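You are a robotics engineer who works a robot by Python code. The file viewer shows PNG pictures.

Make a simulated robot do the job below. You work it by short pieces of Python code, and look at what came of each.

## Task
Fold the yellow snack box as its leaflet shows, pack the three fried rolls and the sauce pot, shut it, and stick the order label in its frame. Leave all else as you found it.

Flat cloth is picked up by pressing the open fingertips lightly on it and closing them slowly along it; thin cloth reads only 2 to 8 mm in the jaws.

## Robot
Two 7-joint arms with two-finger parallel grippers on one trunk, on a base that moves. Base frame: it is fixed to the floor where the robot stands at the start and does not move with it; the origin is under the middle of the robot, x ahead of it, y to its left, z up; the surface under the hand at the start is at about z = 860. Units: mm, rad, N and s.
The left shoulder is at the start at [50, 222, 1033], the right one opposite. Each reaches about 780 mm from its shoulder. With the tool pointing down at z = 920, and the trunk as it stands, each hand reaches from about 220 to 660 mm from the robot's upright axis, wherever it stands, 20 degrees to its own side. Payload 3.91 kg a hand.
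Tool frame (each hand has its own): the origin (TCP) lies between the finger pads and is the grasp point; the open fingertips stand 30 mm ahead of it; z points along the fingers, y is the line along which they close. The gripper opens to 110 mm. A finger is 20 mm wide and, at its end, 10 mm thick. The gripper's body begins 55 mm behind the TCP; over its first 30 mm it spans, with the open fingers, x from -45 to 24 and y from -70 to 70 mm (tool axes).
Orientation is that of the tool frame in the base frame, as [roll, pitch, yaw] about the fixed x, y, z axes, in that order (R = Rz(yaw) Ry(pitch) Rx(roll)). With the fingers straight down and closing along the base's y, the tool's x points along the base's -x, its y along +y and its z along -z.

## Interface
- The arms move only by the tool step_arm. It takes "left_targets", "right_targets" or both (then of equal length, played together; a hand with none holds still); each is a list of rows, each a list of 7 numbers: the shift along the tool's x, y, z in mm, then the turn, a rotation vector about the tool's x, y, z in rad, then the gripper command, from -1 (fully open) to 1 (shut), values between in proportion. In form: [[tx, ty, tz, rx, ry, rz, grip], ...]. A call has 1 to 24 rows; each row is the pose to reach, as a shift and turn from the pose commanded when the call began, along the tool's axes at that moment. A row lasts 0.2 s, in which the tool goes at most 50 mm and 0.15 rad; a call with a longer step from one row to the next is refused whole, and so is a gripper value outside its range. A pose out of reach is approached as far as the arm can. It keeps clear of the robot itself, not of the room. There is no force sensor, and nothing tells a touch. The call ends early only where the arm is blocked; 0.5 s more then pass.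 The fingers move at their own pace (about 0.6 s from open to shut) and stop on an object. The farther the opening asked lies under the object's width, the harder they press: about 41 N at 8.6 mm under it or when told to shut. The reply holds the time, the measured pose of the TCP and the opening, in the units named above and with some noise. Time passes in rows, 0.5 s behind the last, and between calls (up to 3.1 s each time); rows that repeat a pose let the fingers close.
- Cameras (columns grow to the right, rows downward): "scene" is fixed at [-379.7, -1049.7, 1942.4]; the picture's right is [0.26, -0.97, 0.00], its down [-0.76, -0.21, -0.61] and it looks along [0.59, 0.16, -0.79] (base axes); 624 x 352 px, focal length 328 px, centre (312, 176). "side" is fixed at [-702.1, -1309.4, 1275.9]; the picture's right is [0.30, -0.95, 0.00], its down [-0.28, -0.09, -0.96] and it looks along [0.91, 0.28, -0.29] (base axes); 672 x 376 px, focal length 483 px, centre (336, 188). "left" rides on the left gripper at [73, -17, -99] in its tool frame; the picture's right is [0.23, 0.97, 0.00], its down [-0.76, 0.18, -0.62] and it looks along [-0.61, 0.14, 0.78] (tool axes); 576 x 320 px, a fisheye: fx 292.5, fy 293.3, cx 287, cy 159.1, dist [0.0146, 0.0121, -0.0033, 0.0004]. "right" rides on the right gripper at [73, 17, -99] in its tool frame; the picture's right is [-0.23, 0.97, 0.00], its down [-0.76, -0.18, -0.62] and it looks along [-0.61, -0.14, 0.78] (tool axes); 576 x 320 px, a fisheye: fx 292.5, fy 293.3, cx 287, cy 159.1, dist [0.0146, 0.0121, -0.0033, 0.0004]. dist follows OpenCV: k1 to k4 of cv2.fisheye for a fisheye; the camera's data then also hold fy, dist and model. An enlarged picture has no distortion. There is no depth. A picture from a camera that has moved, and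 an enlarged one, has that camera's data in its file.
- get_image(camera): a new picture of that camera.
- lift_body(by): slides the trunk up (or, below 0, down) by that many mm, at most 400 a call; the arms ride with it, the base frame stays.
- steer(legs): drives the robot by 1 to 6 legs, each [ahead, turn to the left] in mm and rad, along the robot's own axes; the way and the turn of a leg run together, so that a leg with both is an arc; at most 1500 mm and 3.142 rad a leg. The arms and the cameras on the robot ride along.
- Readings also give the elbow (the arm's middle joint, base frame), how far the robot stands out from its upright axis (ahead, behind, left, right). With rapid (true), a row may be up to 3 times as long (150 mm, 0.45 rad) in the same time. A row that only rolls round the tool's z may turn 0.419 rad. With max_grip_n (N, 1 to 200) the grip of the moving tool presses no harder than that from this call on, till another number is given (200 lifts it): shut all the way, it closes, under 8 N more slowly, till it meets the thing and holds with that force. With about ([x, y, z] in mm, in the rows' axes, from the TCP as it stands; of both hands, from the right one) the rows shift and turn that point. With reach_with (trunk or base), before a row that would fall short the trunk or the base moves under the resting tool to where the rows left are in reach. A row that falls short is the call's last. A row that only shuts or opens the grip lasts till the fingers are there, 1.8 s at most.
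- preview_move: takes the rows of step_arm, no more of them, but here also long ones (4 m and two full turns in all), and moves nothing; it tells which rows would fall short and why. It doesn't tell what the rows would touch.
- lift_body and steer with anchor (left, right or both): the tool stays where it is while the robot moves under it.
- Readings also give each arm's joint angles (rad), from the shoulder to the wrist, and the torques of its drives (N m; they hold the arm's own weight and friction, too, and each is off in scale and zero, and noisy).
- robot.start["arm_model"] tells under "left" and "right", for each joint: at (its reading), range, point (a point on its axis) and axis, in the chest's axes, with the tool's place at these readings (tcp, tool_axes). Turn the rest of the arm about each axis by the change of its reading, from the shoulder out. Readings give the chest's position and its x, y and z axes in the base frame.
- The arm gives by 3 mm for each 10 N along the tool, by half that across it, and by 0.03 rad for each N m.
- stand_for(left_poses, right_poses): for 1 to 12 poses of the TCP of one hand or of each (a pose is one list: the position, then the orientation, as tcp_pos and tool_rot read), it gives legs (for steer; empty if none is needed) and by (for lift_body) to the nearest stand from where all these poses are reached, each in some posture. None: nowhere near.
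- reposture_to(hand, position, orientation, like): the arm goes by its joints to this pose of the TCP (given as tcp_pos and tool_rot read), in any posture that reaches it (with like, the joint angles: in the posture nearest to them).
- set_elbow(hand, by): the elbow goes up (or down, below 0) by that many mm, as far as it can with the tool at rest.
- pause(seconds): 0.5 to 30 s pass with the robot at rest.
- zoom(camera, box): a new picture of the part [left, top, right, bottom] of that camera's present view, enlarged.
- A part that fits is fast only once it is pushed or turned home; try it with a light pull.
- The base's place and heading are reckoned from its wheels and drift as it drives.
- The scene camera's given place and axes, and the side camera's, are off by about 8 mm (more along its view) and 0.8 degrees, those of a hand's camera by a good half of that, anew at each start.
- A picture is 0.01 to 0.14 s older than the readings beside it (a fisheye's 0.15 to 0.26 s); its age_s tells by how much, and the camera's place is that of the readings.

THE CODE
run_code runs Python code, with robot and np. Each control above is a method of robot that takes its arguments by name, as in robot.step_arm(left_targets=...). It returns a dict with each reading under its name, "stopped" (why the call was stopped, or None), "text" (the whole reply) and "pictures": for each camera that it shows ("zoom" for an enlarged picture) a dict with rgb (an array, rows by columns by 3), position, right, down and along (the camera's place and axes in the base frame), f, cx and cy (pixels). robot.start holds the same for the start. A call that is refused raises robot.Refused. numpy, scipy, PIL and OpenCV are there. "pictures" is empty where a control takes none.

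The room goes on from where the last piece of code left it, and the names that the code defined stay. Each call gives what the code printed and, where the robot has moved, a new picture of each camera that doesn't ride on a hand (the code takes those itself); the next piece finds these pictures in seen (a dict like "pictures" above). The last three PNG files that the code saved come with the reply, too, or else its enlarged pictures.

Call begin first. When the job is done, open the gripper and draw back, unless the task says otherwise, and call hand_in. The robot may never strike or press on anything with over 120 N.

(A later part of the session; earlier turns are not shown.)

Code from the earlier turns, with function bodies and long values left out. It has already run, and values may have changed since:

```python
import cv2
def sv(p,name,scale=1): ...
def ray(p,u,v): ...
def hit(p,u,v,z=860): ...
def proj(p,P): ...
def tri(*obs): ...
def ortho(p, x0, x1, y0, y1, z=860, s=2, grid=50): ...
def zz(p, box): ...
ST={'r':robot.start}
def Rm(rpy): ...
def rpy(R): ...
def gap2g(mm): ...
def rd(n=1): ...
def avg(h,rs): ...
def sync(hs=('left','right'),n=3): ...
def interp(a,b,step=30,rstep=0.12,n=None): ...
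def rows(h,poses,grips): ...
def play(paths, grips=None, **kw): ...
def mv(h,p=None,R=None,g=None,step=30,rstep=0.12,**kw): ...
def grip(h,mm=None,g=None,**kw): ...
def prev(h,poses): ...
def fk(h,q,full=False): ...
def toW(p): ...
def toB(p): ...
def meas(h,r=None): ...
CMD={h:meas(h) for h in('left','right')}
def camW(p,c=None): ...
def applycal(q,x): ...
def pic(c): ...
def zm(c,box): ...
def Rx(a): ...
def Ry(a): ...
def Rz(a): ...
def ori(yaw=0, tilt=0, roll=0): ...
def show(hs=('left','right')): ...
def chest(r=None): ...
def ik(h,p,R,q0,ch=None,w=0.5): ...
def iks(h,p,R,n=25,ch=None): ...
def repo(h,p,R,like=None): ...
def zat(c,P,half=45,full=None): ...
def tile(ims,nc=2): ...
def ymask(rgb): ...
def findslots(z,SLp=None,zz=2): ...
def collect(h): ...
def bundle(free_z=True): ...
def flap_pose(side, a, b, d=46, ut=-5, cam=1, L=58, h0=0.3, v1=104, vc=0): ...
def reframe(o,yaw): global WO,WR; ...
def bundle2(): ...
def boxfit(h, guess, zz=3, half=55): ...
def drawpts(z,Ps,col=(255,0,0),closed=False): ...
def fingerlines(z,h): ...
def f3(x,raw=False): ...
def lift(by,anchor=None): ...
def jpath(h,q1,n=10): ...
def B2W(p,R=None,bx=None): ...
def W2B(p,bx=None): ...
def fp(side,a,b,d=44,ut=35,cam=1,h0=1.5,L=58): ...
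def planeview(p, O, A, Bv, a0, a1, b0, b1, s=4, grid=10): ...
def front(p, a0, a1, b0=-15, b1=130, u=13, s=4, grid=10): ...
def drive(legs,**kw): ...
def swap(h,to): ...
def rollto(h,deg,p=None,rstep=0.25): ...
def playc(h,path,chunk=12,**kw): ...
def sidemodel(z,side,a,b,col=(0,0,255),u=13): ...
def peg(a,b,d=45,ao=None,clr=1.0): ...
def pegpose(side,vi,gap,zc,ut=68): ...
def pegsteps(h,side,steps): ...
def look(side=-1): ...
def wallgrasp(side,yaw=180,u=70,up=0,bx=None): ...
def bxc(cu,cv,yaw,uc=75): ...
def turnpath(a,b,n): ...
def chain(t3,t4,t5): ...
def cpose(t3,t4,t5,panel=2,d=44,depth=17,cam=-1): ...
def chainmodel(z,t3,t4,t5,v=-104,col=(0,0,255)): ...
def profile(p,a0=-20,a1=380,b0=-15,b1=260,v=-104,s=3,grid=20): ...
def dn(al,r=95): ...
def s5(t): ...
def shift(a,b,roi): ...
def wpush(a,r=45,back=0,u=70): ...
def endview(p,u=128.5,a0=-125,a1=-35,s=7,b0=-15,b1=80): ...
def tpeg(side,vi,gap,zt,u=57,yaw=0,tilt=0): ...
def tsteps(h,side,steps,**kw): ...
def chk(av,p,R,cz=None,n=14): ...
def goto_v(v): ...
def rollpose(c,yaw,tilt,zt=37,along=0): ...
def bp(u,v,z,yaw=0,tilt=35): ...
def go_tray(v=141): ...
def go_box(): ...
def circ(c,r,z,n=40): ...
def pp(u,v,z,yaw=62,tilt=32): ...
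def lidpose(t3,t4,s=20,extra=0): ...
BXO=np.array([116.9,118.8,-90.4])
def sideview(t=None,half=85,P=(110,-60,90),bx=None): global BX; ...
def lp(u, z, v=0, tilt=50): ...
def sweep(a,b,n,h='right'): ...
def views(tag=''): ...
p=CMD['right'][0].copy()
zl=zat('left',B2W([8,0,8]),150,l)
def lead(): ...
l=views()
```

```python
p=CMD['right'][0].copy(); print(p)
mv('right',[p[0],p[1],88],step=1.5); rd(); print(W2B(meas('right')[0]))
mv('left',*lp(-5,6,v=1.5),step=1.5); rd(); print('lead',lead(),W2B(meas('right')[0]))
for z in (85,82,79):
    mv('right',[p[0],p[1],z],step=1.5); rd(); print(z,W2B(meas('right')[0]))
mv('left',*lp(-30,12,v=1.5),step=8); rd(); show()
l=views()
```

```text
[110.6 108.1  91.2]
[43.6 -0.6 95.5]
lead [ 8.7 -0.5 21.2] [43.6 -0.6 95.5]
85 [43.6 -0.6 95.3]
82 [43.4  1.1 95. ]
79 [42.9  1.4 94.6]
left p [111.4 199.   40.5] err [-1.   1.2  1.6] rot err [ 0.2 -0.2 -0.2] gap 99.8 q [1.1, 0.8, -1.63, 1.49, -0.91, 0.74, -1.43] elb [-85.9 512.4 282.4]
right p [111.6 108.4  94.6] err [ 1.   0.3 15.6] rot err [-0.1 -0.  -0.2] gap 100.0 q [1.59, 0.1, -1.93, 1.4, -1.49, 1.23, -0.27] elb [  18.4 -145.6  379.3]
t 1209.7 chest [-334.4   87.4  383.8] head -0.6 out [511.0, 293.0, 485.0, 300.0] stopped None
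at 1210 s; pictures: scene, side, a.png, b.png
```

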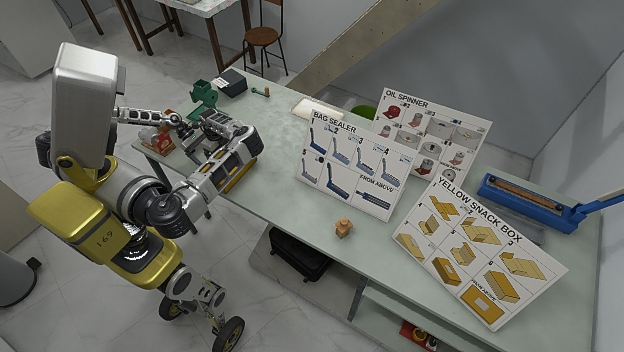

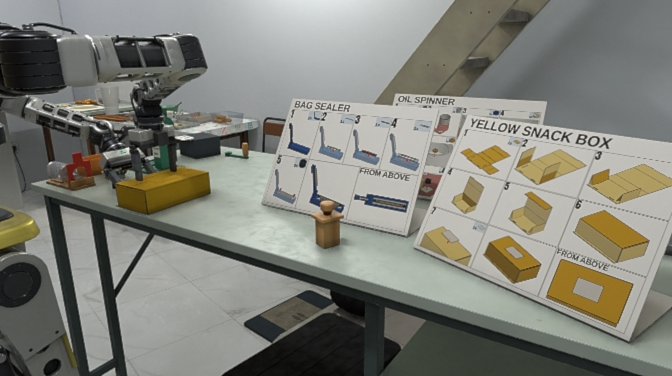

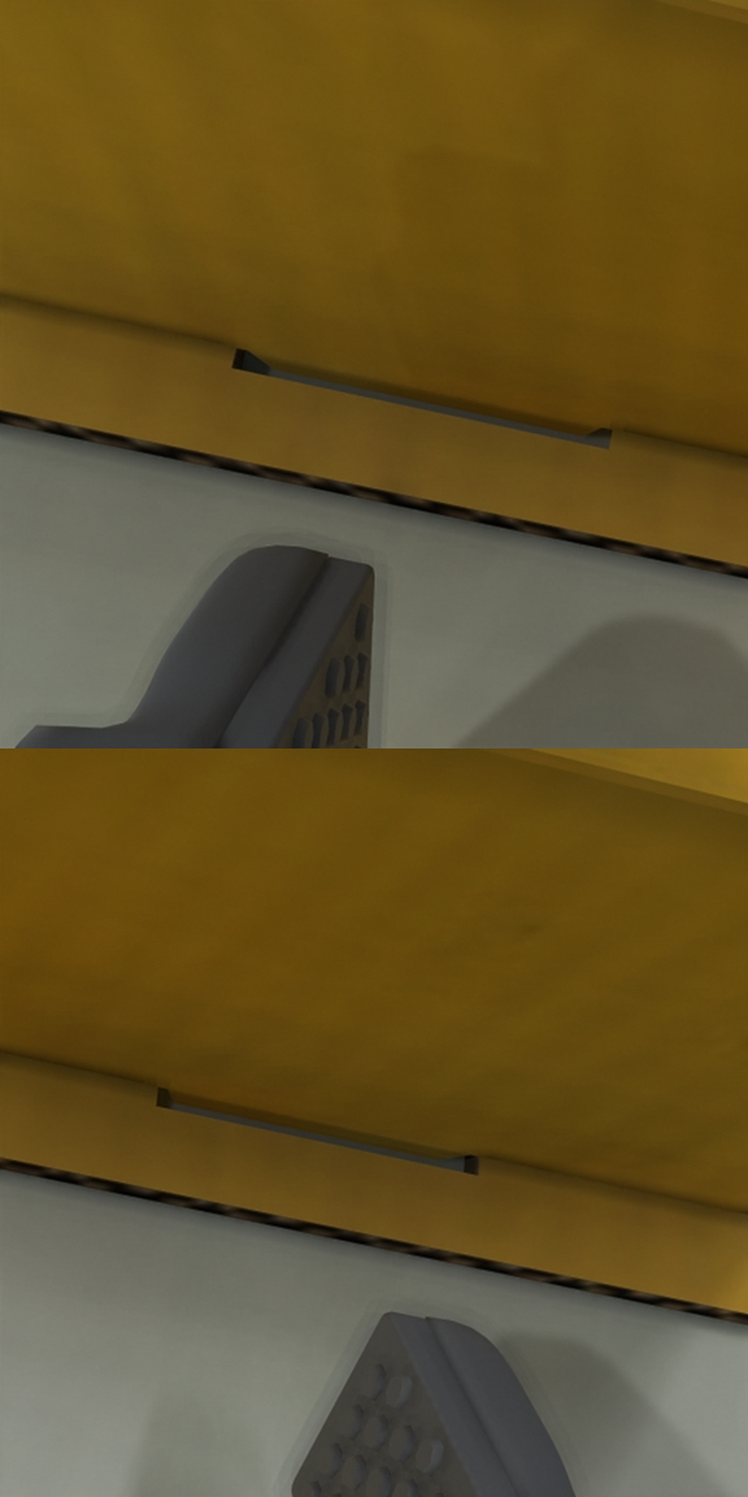

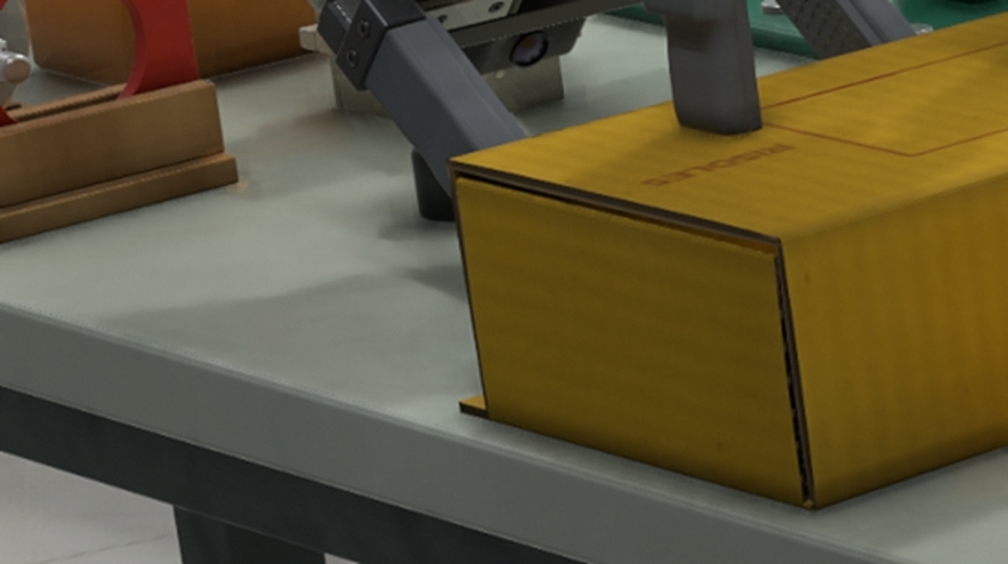

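```python
mv('right',[p[0],p[1],76],step=1.5); rd(); print(W2B(meas('right')[0]))
def snap():
    l=pic('left'); a=zat('left',B2W([8,55,8]),35,l)['rgb']; b=zat('left',B2W([8,-55,8]),35,l)['rgb']
    s=sideview(None,P=(25,-104,35),half=40,bx=BXO+[0,38,0])
    return np.hstack([cv2.resize(x,(int(400*x.shape[1]/x.shape[0]),400)) for x in (a,b,s)])
S0=snap()
for z in (84,90,94,97,100):
    mv('right',[p[0],p[1],z],step=2); rd(); print(z,W2B(meas('right')[0]))
S1=snap()
robot.pause(seconds=10); S2=snap()
sv(np.vstack([S0,S1,S2]),'a.png')
```

```text
[42.9  1.5 94.6]
84 [42.9  1.5 94.7]
90 [42.8  1.4 94.9]
94 [42.6 -0.3 96.6]
97 [42.5 -1.2 96.9]
100 [ 41.5  -0.5 101.4]
at 1228 s; pictures: scene, side, a.png
```

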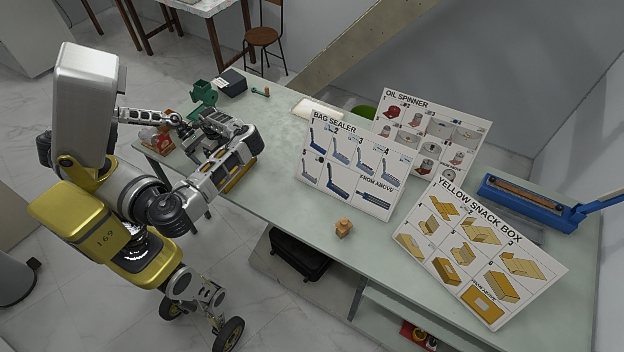

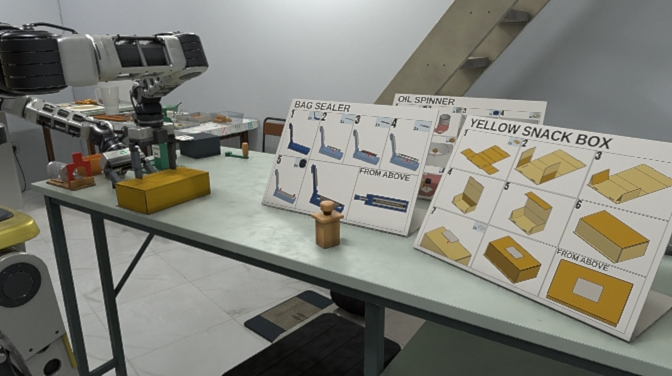

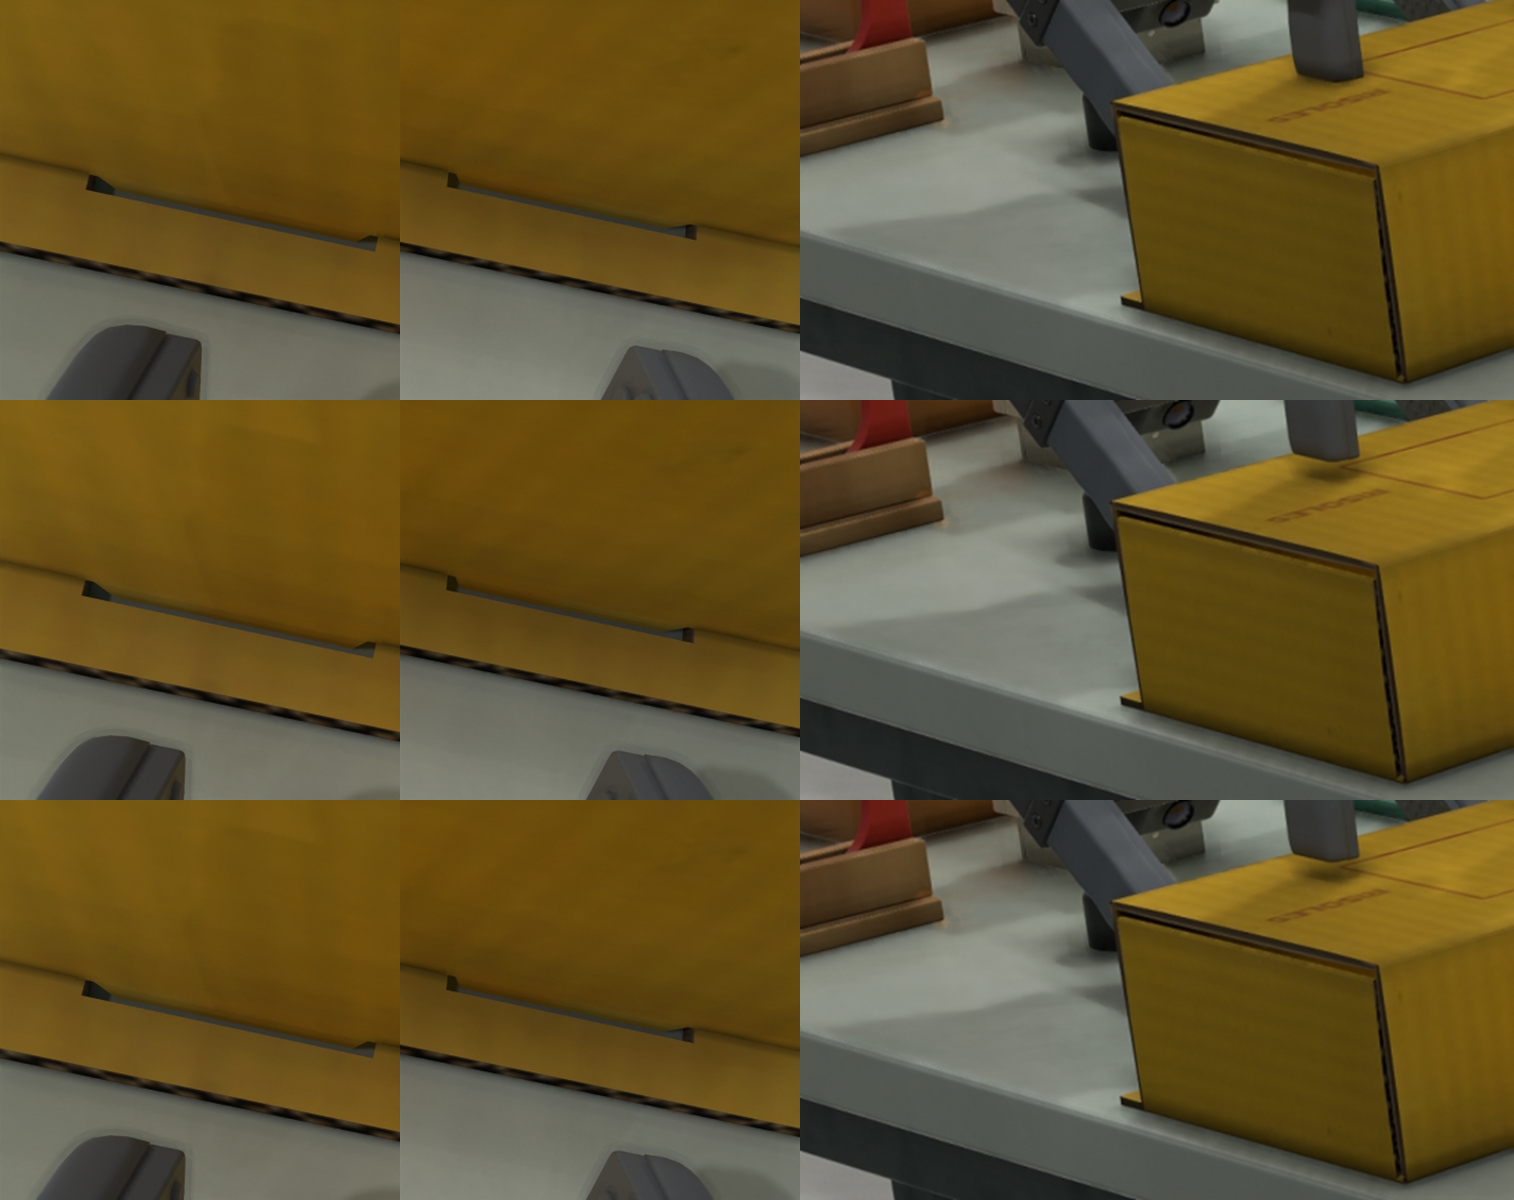

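```python
mv('left',*lp(-45,110),step=25)
mv('right',np.array([100,60,190.]),step=25); mv('right',np.array([40,-90,250.]),ori(-50,0),step=30)
rd(); show()
REF=sideview(None,P=(25,-104,35),half=40,bx=BXO+[0,38,0]); REFT=ST['r']['time']
sv(zm('side',[412,215,640,345])['rgb'],'a.png',1.6)
s=pic('scene'); sv(zat('scene',[400,400,80],45,s)['rgb'],'b.png',1.6)
sv(zat('side',[400,400,100],70)['rgb'],'c.png',1.5)
```

```text
left p [109.4 213.4 136.9] err [-1.7  0.5 -0. ] rot err [ 0.   0.  -0.3] gap 99.8 q [1.31, 0.94, -1.63, 1.7, -0.92, 0.83, -1.24] elb [-102.3  539.7  331.5]
right p [ 39.2 -88.7 251.5] err [-0.8  1.3  1.5] rot err [ 0.3  0.  -0.1] gap 100.1 q [1.92, 0.87, -1.76, 2.09, -1.34, 1.53, -1.08] elb [ -88.3 -347.9  448.9]
t 1233.4 chest [-332.8   88.1  383.3] head -0.6 out [509.0, 293.0, 516.0, 501.0] stopped None
at 1233 s; pictures: scene, side, a.png, b.png, c.png
```

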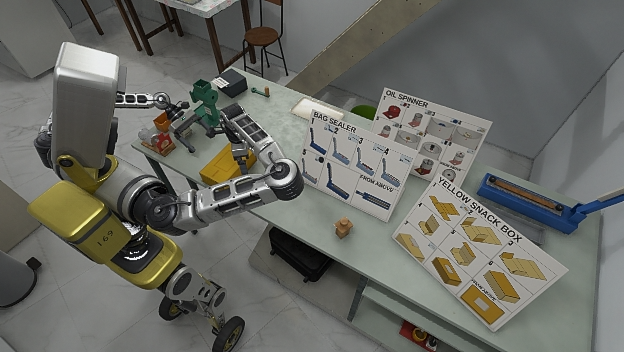

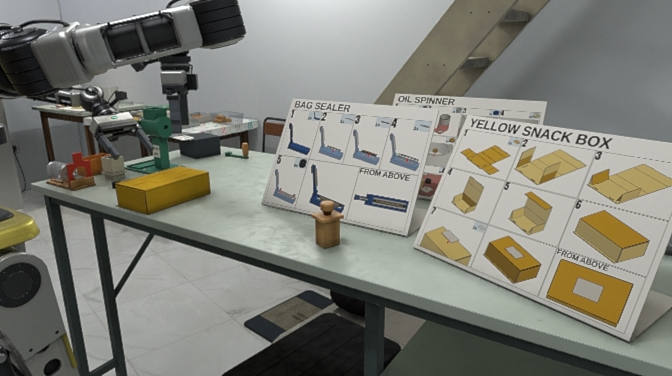

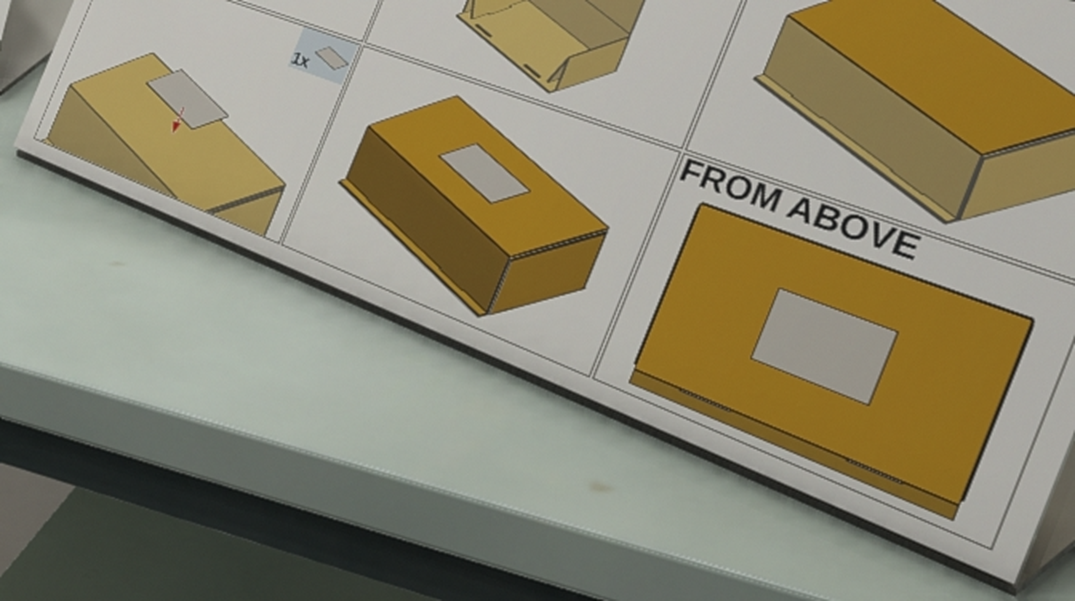

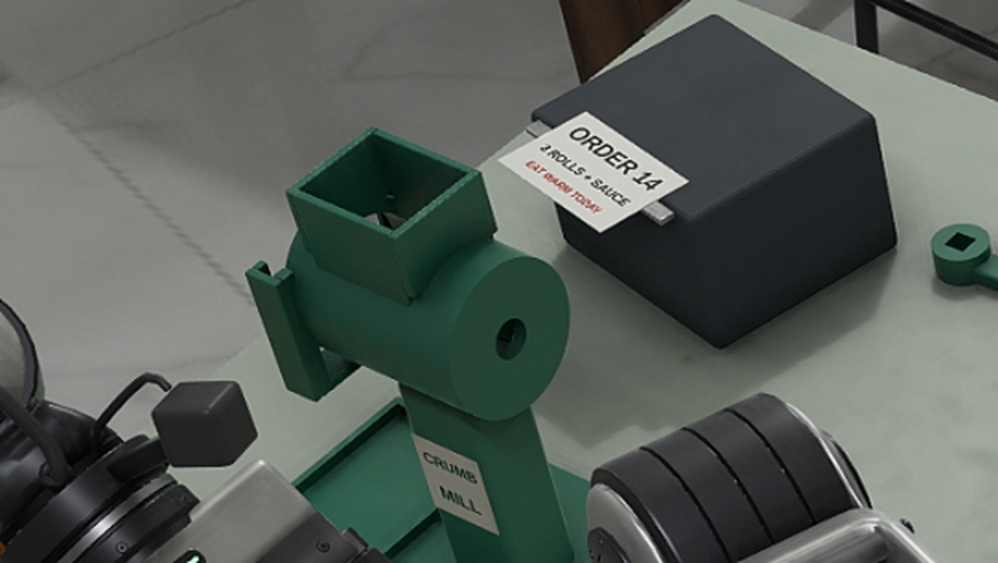

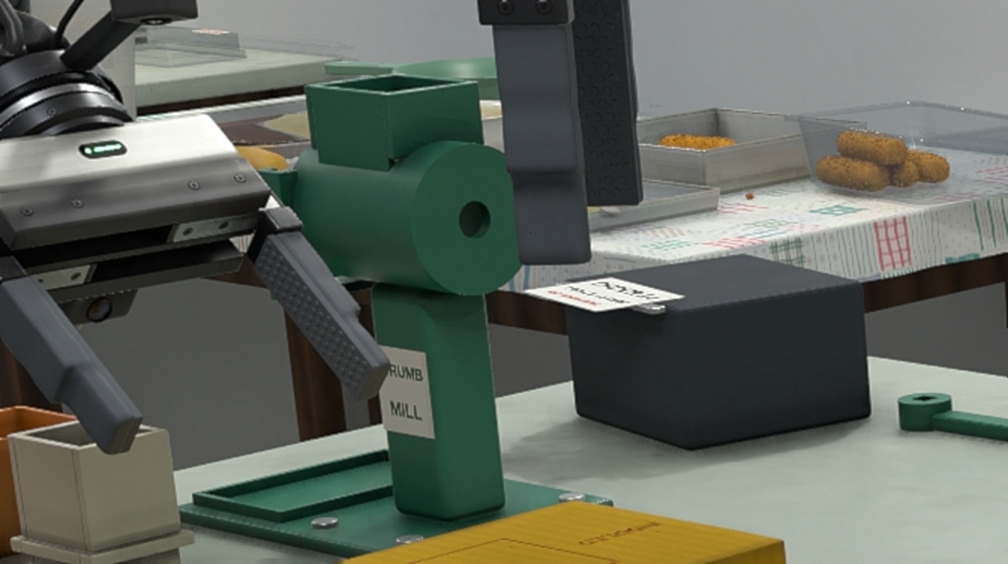

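```python
V1=(np.array([110,250,290.]),ori(30,0)); V2=(np.array([330,300,330.]),ori(5,25)); V3=(np.array([330,490,320.]),ori(-5,25))
t=prev('left',[V1,V2,V3]); print(t[:300])
if 'short' not in t:
    mv('left',*V1,g=gap2g(100)); mv('left',*V2); rd(); show(('left',))
    LA=pic('left'); ZA=zat('left',[480,420,82],60,LA)
    mv('left',*V3); rd(); show(('left',))
    LB=pic('left'); ZB=zat('left',[480,420,82],60,LB)
    sv(tile([LA['rgb'],LB['rgb']],1),'a.png',2); sv(np.hstack([ZA['rgb'],ZB['rgb']]),'b.png',1.3)
```

```text
left hand would fall short: row 3 (row 3: joint 7 at its end (1 is at the shoulder); short by 57.0 mm and 0.07 rad; another posture of the arm reaches the last pose; with reach_with the robot looks for a place from which the rows are in reach)
at 1233 s; pictures: scene, side
```

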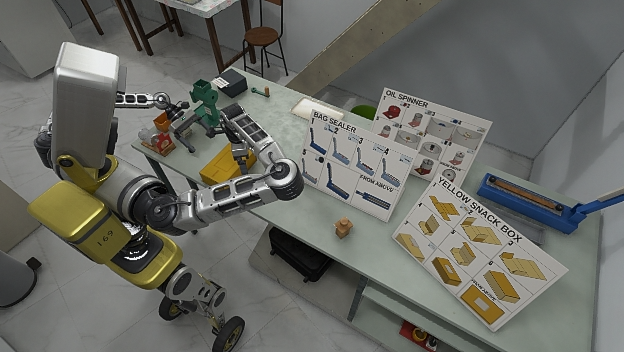

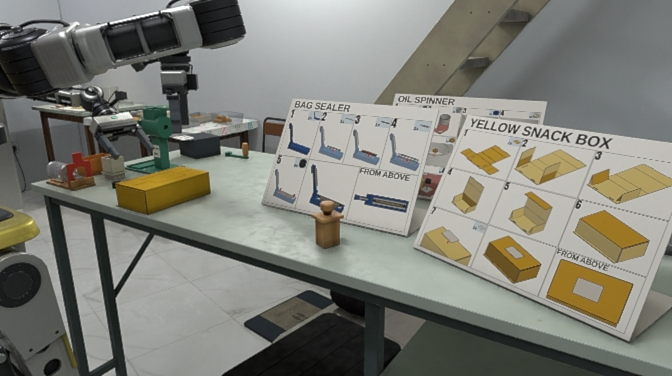

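```python
V2=(np.array([330,290,320.]),ori(15,22)); V3=(np.array([320,500,320.]),ori(25,22))
t=prev('left',[V1,V2,V3]); print(t[:300])
if 'short' not in t:
    mv('left',*V1,g=gap2g(100)); mv('left',*V2); rd(); show(('left',))
    LA=pic('left'); ZA=zat('left',[480,420,82],60,LA)
    mv('left',*V3); rd(); show(('left',))
    LB=pic('left'); ZB=zat('left',[480,420,82],60,LB)
    sv(tile([LA['rgb'],LB['rgb']],1),'a.png',2); sv(np.hstack([ZA['rgb'],ZB['rgb']]),'b.png',1.3)
```

```text
every row is in reach
left p [328.3 290.1 321.5] err [-1.7  0.1  1.5] rot err [ 0.1 -0.3  0. ] gap 99.8 q [1.83, 0.31, -1.71, 0.79, -1.61, 1.41, -2.4] elb [ -3.9 383.1 455. ]
t 1238.9 chest [-332.8   88.   383.5] head -0.6 out [696.0, 293.0, 360.0, 501.0] stopped None
left p [318.4 499.6 320.1] err [-1.6 -0.4  0.1] rot err [-0.1 -0.2 -0.3] gap 99.8 q [1.82, 0.57, -1.7, 0.59, -1.62, 1.39, -2.69] elb [-27.6 454.5 444.9]
t 1241.4 chest [-332.9   87.9  383.5] head -0.6 out [696.0, 293.0, 474.0, 501.0] stopped None
at 1241 s; pictures: scene, side, a.png, b.png
```

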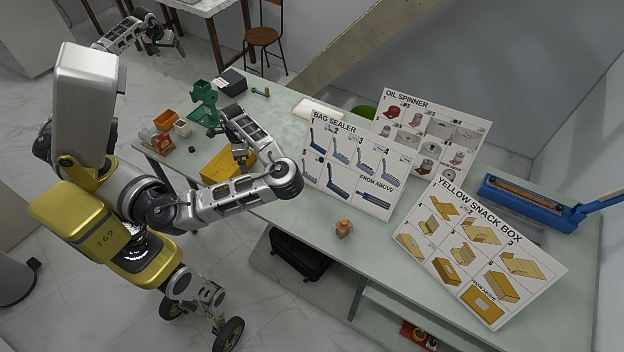

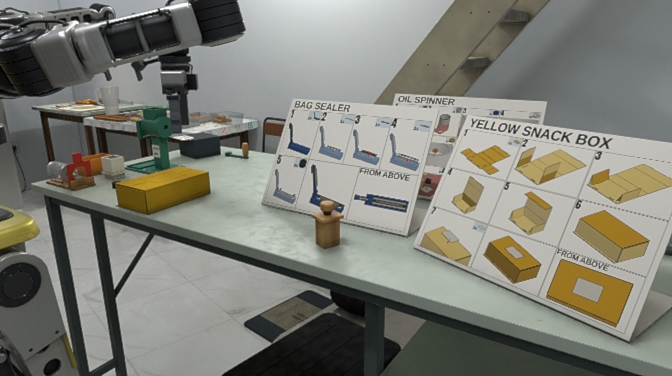

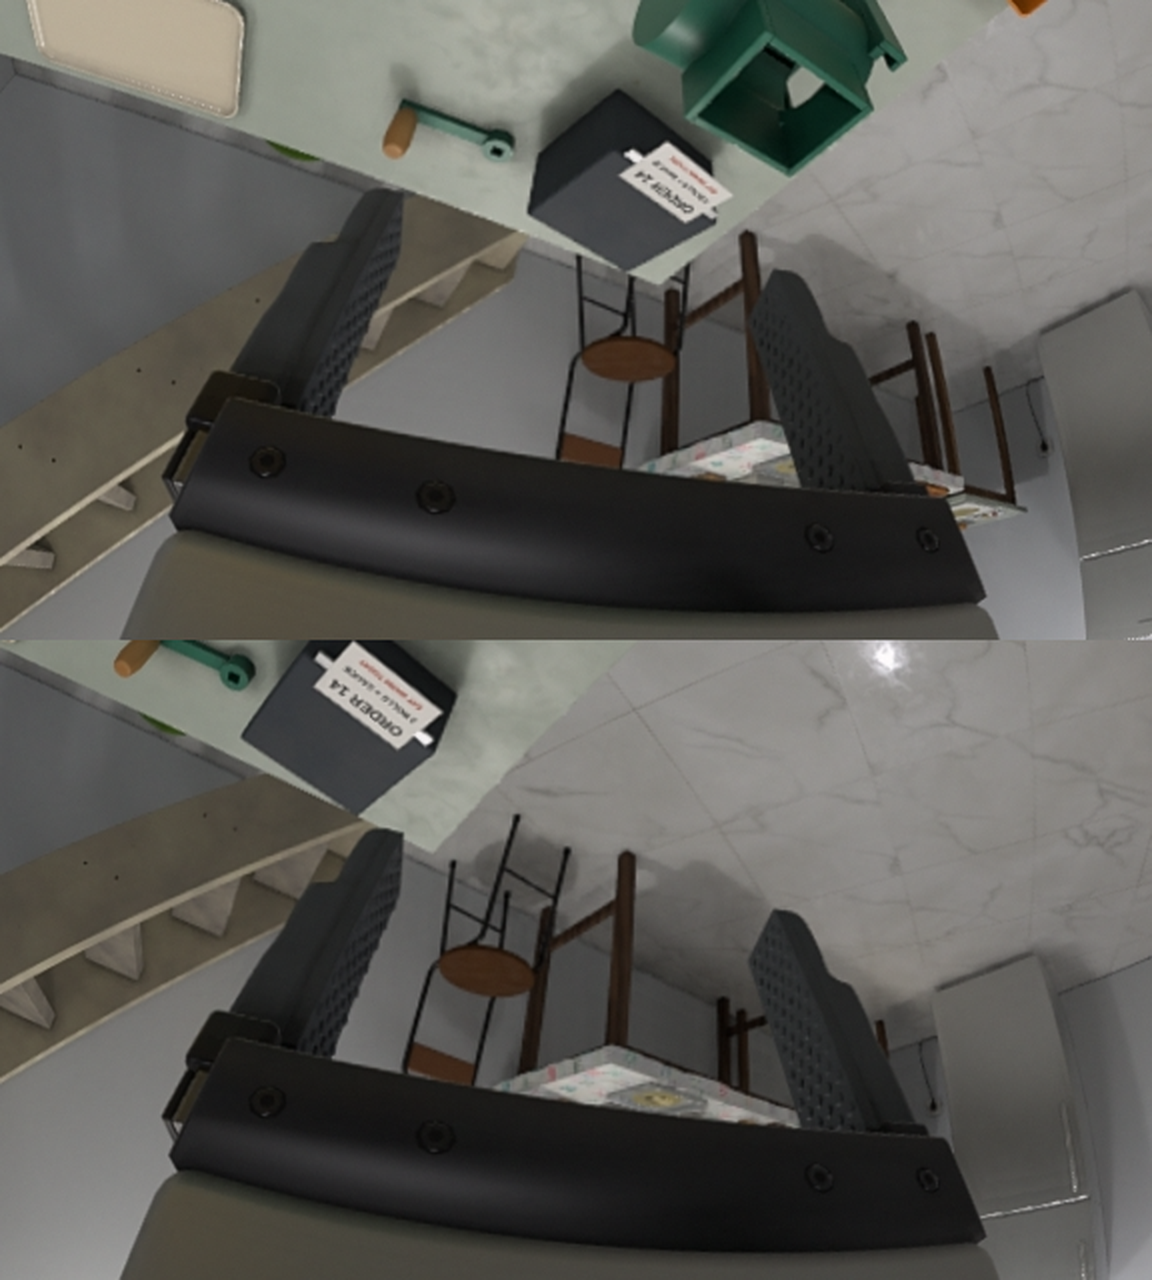

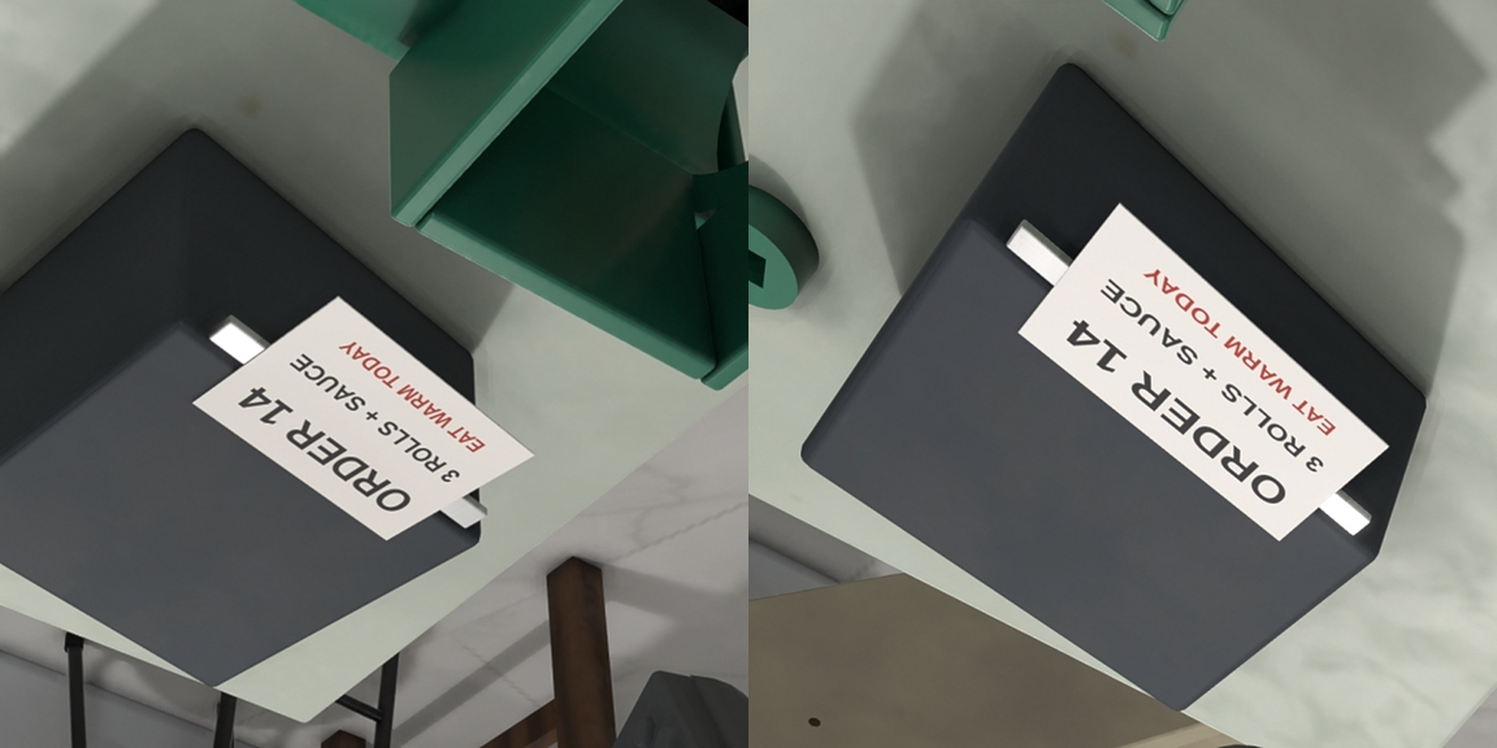

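```python
pa=[(338,296),(535,455),(387,541),(193,403),(231,316),(210,338)]; pb=[(1120,203),(1389,446),(1279,541),(1018,333),(1025,220),(1006,246)]
LC=[]
for a,b in zip(pa,pb):
    X,e=tri((ZA,a[0]/1.3-.5,a[1]/1.3-.5),(ZB,b[0]/1.3-576-.5,b[1]/1.3-.5)); LC.append(X); print(X,e)
LC=np.array(LC); print([np.linalg.norm(LC[i]-LC[(i+1)%4]).round(1) for i in range(4)], np.degrees(np.arctan2(*(LC[1]+LC[2]-LC[0]-LC[3])[[1,0]]))-90)
V4=(np.array([230,500,300.]),ori(10,8)); V5=(np.array([230,360,300.]),ori(10,8))
t=prev('left',[V4,V5]); print(t[:300])
if 'short' not in t:
    mv('left',*V4); rd(); MA=pic('left'); ZMA=zat('left',[320,380,120],150,MA)
    mv('left',*V5); rd(); MB=pic('left'); ZMB=zat('left',[320,380,120],150,MB)
    sv(tile([MA['rgb'],MB['rgb']],1),'a.png',2); sv(np.hstack([ZMA['rgb'],ZMB['rgb']]),'b.png',1.3)
```

```text
[462.5 401.5  73.6] [0.8, 0.8]
[479.1 475.4  74.9] [0.9, 0.9]
[527.7 463.9  75.7] [0.9, 0.9]
[510.8 390.1  74.8] [0.8, 0.8]
[483.5 384.5  70.7] [1.0, 1.0]
[490.4 382.7  73.4] [0.7, 0.7]
[np.float64(75.7), np.float64(49.9), np.float64(75.7), np.float64(49.7)] -12.74442663968496
every row is in reach
at 1245 s; pictures: scene, side, a.png, b.png
```

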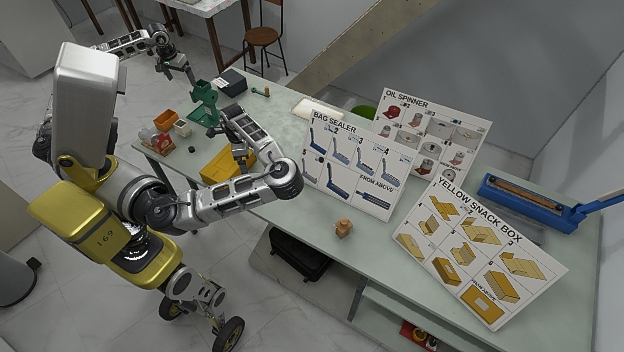

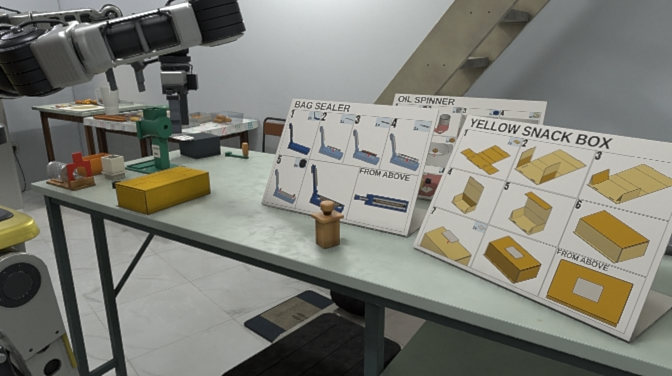

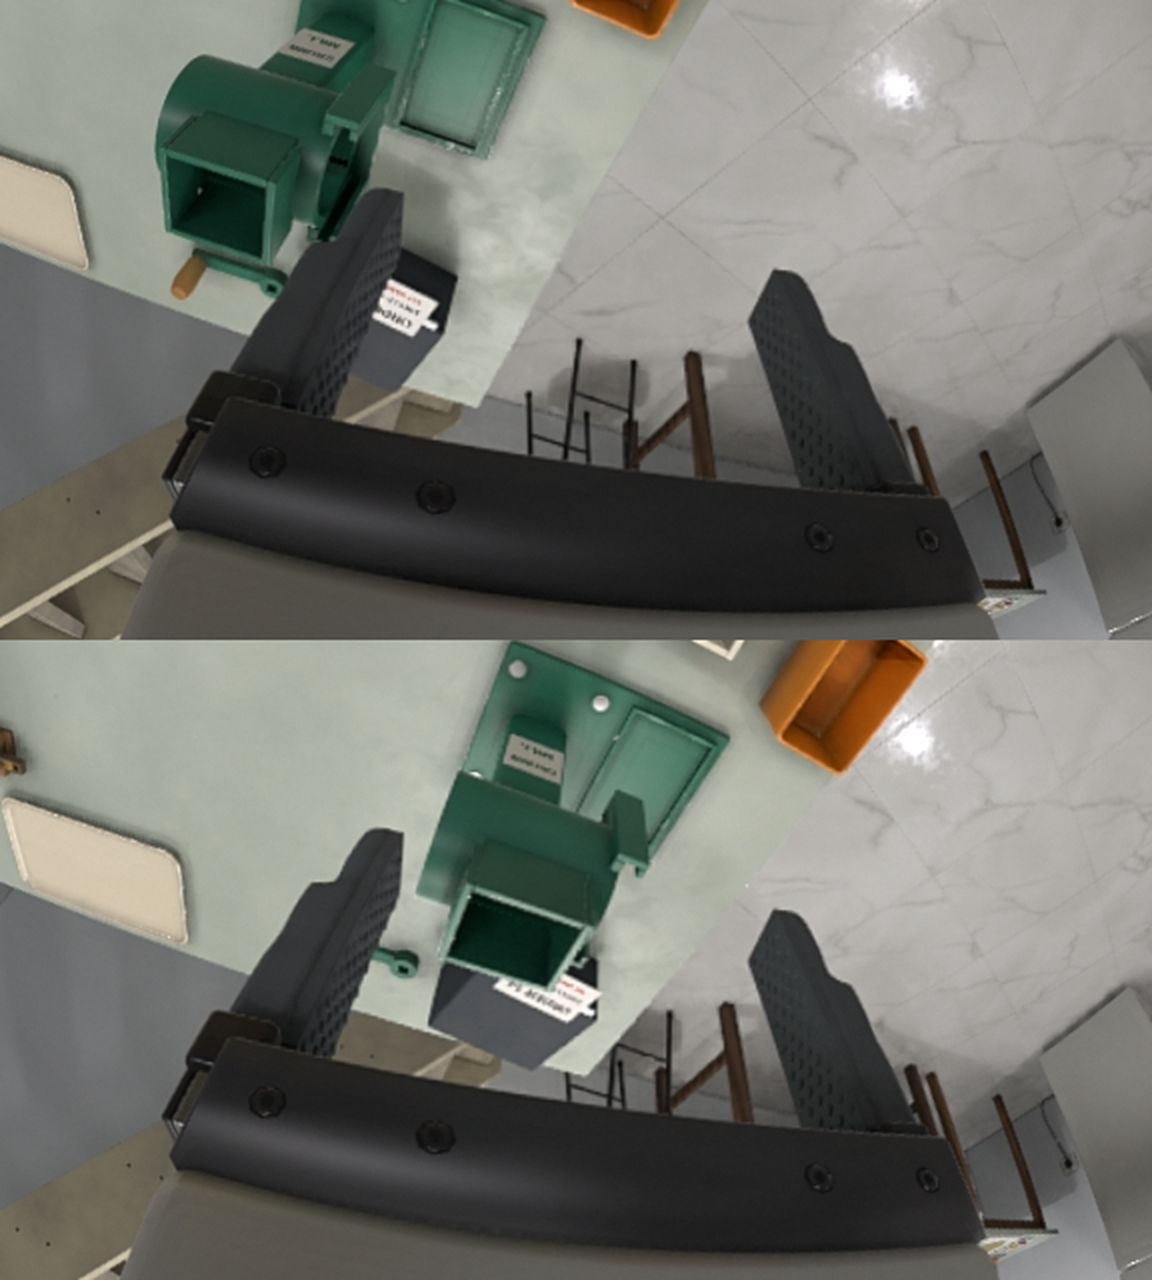

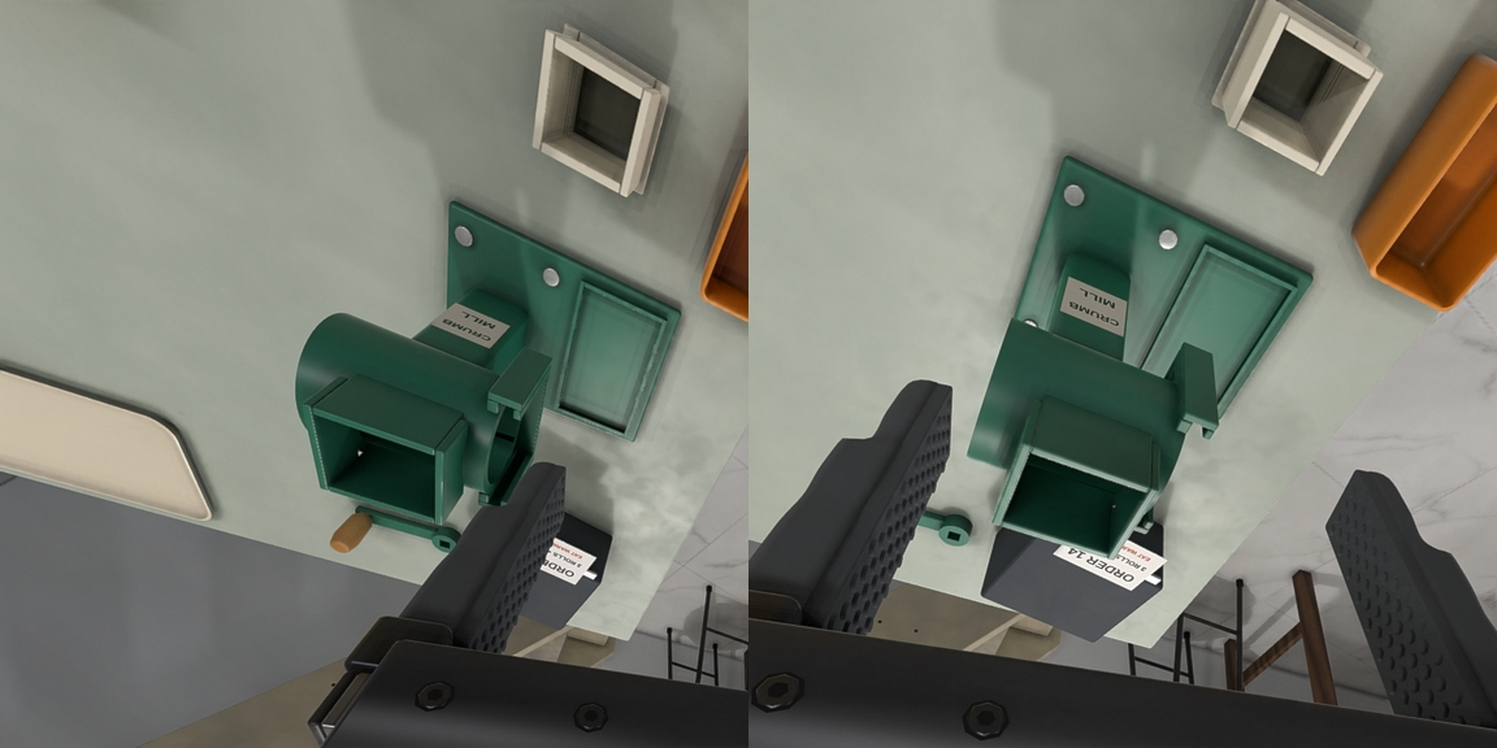

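```python
def T2(a,b): return tri((ZMA,a[0]/1.3-.5,a[1]/1.3-.5),(ZMB,b[0]/1.3-576-.5,b[1]/1.3-.5))
for n,a,b in [('rail top out',(523,404),(1219,425)),('rail bot out',(551,356),(1214,354)),('far rail top',(503,503),(1152,530)),('plate nr',(452,201),(1066,156)),('plate nl',(682,309),(1313,274)),('hop nl',(441,451),(1155,489)),('hop fl',(443,524),(1113,558)),('hop nr',(306,405),(1025,443)),('tray rim nl',(668,320),(1296,287)),('white top',(626,194),(1319,174))]:
    print(n,*T2(a,b))
print('plate fl',hit(ZMA,636/1.3,441/1.3,6))
print('table edge',hit(MA,700/2,20/2,0),hit(MA,480/2,405/2,0))
print('orange',tri((MA,655/2,37/2),(MB,842/2,(772-640)/2)),tri((MA,575/2,5/2),(MB,780/2,(738-640)/2)))
sv(np.hstack([ortho(ZMA,100,620,250,600,8,1.5,50),ortho(ZMA,100,620,250,600,150,1.5,50)]),'a.png')
```

```text
rail top out [281.2 410.1 169.5] [0.5, 0.5]
rail bot out [279.4 409.4 114.6] [0.4, 0.4]
far rail top [347.9 407.6 176.2] [1.8, 1.8]
plate nr [260.2 311.3   2.9] [0.1, 0.1]
plate nl [261.1 475.9   3.2] [0.5, 0.5]
hop nl [295.5 386.4 207.3] [0.5, 0.5]
hop fl [344.5 386.8 206.5] [0.4, 0.4]
hop nr [295.6 331.8 206.2] [0.2, 0.2]
tray rim nl [270.5 468.5   9.3] [0.5, 0.5]
white top [199.2 425.1  67.5] [0.4, 0.4]
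plate fl [382.8 476.3   6. ]
table edge [222.7 570.2   0. ] [709.3 562.2   0. ]
orange (array([230.5, 535.6,  57.2]), [0.6, 0.6]) (array([232.9, 486.8,  51.8]), [0.9, 0.9])
at 1245 s; pictures: a.png
```

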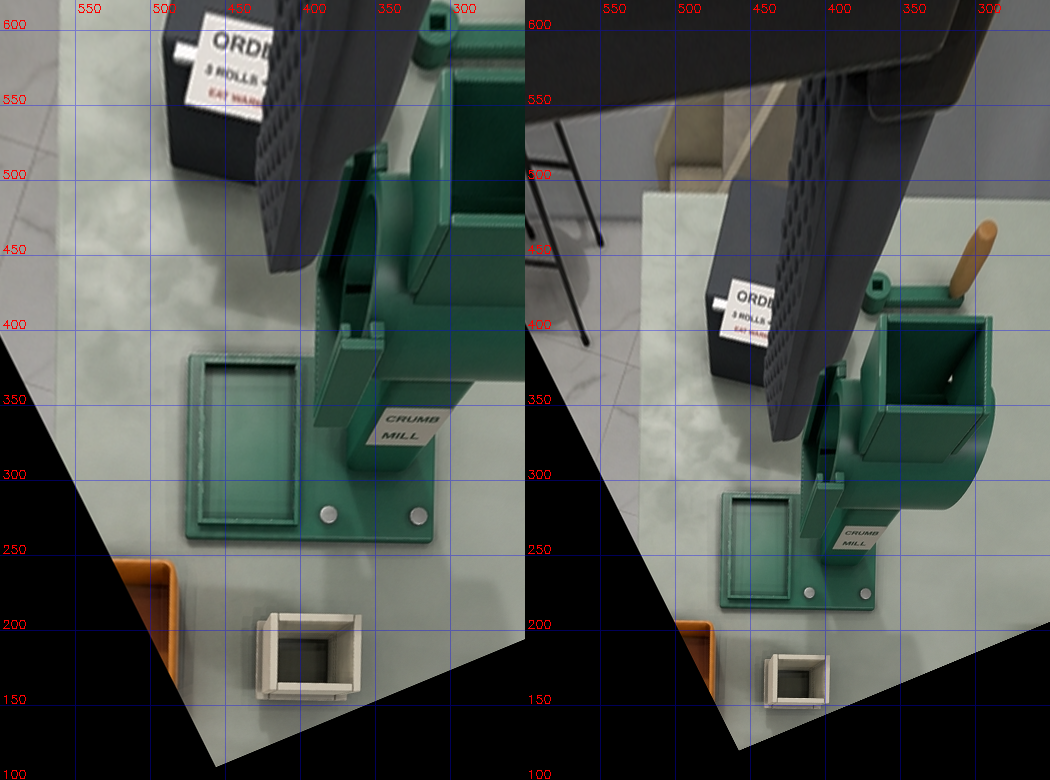

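```python
lab_c=LC[:4].mean(0); lab_y=-12.74; ex=Rz(lab_y)@[1,0,0]; ey=Rz(lab_y)@[0,1,0]
def pickpose(yaw=-25,tilt=81,depth=13,side=8,back=0,c=None):
    c=lab_c if c is None else c
    R=ori(yaw,tilt,90); tip=c+ex*(-24.9+depth)+ey*side
    return tip-R[:,2]*(30+back),R
def laypose(tilt=73):
    R=ori(-90.6-12.3,tilt,90); return np.array([118,93,76.])-R[:,2]*30,R
qL=np.array(ST['r']['left_joint angles']); qR=np.array(ST['r']['right_joint angles'])
for (u,v,hd,z) in [(-330,300,-25,330),(-330,350,-25,330),(-330,300,-35,330),(-300,300,-15,300),(-350,330,-30,300)]:
    ch=(np.array([u,v,z],float),Rz(hd)); print(u,v,hd,z)
    for nm,(p,R) in (('pick',pickpose()),('pre',pickpose(back=60)),('lay',laypose())):
        o=iks('left',p,R,14,ch); o=[x for x in o if x[2][2]>150]
        for x in o[:2]: print('  ',nm,round(x[0],2),np.round(x[1],2).tolist(),x[2].round())
        if not o: print('  ',nm,None)
    q,e=ik('right',np.array([110,65,95.]),ori(-90,0),qR,ch); print('   R',np.round(q,2).tolist(),round(e,1))
```

```text
-330 300 -25 330
   pick 0.99 [0.6, 0.83, -0.56, 1.02, -0.51, 0.08, -0.1] [ 18. 618. 167.]
   pick 0.76 [1.21, 0.99, -1.81, 1.02, -1.39, -0.41, 1.52] [ 60. 626. 262.]
   pre 1.16 [0.31, 0.99, -0.42, 1.35, -0.6, -0.04, 0.08] [-25. 673. 174.]
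   pre 0.94 [1.07, 1.21, -1.62, 1.35, -1.24, -0.42, 1.23] [ 21. 682. 270.]
   lay 0.94 [0.99, 0.73, -1.38, 1.57, -0.69, 0.51, 0.13] [ 67. 562. 204.]
   lay 0.94 [0.98, 0.73, -1.37, 1.57, -0.7, 0.51, 0.14] [ 66. 562. 203.]
   R [1.65, 0.2, -1.84, 1.3, -1.43, 1.34, -0.94] 0.0
-330 350 -25 330
   pick 1.01 [0.98, 0.91, -1.35, 1.04, -1.24, -0.27, 1.09] [ 55. 661. 223.]
   pick 1.01 [0.67, 0.77, -0.67, 1.04, -0.62, -0.03, 0.03] [ 29. 648. 166.]
   pre 1.13 [0.51, 1.01, -0.73, 1.39, -0.72, -0.2, 0.3] [ -1. 712. 188.]
   pre 1.06 [1.01, 1.13, -1.5, 1.39, -0.97, -0.42, 0.9] [ 31. 714. 254.]
   lay 0.98 [1.05, 0.58, -1.43, 1.45, -0.69, 0.47, 0.16] [ 77. 566. 203.]
   lay 0.97 [1.03, 0.57, -1.4, 1.45, -0.73, 0.49, 0.18] [ 75. 566. 199.]
   R [1.64, 0.29, -1.85, 1.27, -1.42, 1.35, -1.05] 0.0
-330 300 -35 330
   pick 1.15 [0.65, 1.26, -1.12, 1.19, -1.47, -0.35, 1.4] [ 57. 639. 248.]
   pick 1.15 [0.19, 1.0, -0.21, 1.19, 0.07, 0.05, -0.61] [ 22. 627. 172.]
   pre 1.04 [0.44, 1.46, -1.06, 1.47, -1.26, -0.49, 1.28] [ 32. 677. 288.]
   pre 0.94 [-0.21, 1.0, 0.14, 1.47, 0.11, -0.02, -0.66] [-28. 668. 171.]
   lay 0.77 [0.85, 0.98, -1.26, 1.74, -0.65, 0.43, 0.09] [ 89. 567. 214.]
   lay 0.77 [0.85, 0.98, -1.27, 1.74, -0.64, 0.42, 0.09] [ 89. 566. 215.]
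   R [1.61, -0.07, -1.82, 1.03, -1.4, 1.37, -1.1] 0.0
-300 300 -15 300
   pick 1.07 [0.96, 0.82, -1.16, 1.1, -1.21, -0.1, 0.88] [ 35. 652. 182.]
   pick 1.07 [0.86, 0.78, -0.97, 1.1, -0.52, -0.03, 0.07] [ 28. 647. 164.]
   pre 1.09 [0.82, 1.02, -1.09, 1.43, -0.72, -0.19, 0.41] [ -5. 704. 190.]
   pre 1.09 [0.73, 0.99, -0.95, 1.43, -0.52, -0.15, 0.14] [-10. 702. 177.]
   lay 0.93 [1.14, 0.53, -1.5, 1.57, -0.72, 0.49, 0.24] [ 75. 568. 191.]
   lay 0.93 [1.12, 0.53, -1.48, 1.57, -0.76, 0.5, 0.27] [ 74. 568. 186.]
   R [1.75, 0.55, -1.86, 1.69, -1.44, 1.36, -0.74] 0.0
-350 330 -30 300
   pick 1.06 [1.03, 1.09, -1.42, 1.09, -1.3, -0.26, 1.25] [ 49. 650. 223.]
   pick 1.06 [0.63, 0.96, -0.66, 1.09, -0.53, -0.02, 0.08] [ 26. 643. 163.]
   pre 1.1 [0.35, 1.16, -0.54, 1.42, -0.68, -0.16, 0.34] [ -9. 700. 185.]
   pre 1.1 [0.95, 1.3, -1.41, 1.42, -1.03, -0.36, 1.0] [ 16. 700. 246.]
   lay 0.94 [1.06, 0.78, -1.37, 1.57, -0.69, 0.49, 0.22] [ 74. 567. 193.]
   lay 0.94 [1.05, 0.78, -1.36, 1.57, -0.7, 0.49, 0.23] [ 74. 567. 192.]
   R [1.66, 0.05, -1.81, 1.02, -1.37, 1.42, -1.15] 0.0
at 1245 s; pictures: none, as the robot has not moved
```

```python
mv('left',np.array([0,290,300.]),ori(10,5),g=gap2g(30),step=35); mv('right',np.array([0,-90,300.]),ori(-10,0),g=gap2g(50),step=35)
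drive([[-90,0]]); 
c=chest()[0]; tgt=np.array([-398,352.]); d=tgt-c[:2]; hd=np.arctan2(chest()[1][1,0],chest()[1][0,0]); a=np.arctan2(d[1],d[0]); print(c,np.degrees(hd),np.degrees(a),np.linalg.norm(d))
drive([[0,float(a-hd)],[float(np.linalg.norm(d)),0]]); show()
```

```text
[-423.2   87.7  382.6] 0.13408402760600938 84.5568688071901 265.5284210804344
left p [-582.9  690.8  300.7] err [0. 0. 0.] rot err [0. 0. 0.] gap 29.4 q [2.0, 1.02, -1.62, 2.26, -1.29, 1.65, -1.72] elb [-852.8  584.5  456.5]
right p [-203.   664.5  300.2] err [0. 0. 0.] rot err [0. 0. 0.] gap 50.9 q [2.01, 0.92, -1.65, 2.19, -1.2, 1.64, -1.7] elb [ 56.7 543.2 463.2]
t 1255.9 chest [-403.9  345.9  383.5] head 85.3 out [379.0, 293.0, 524.0, 508.0] stopped None
at 1256 s; pictures: scene, side
```

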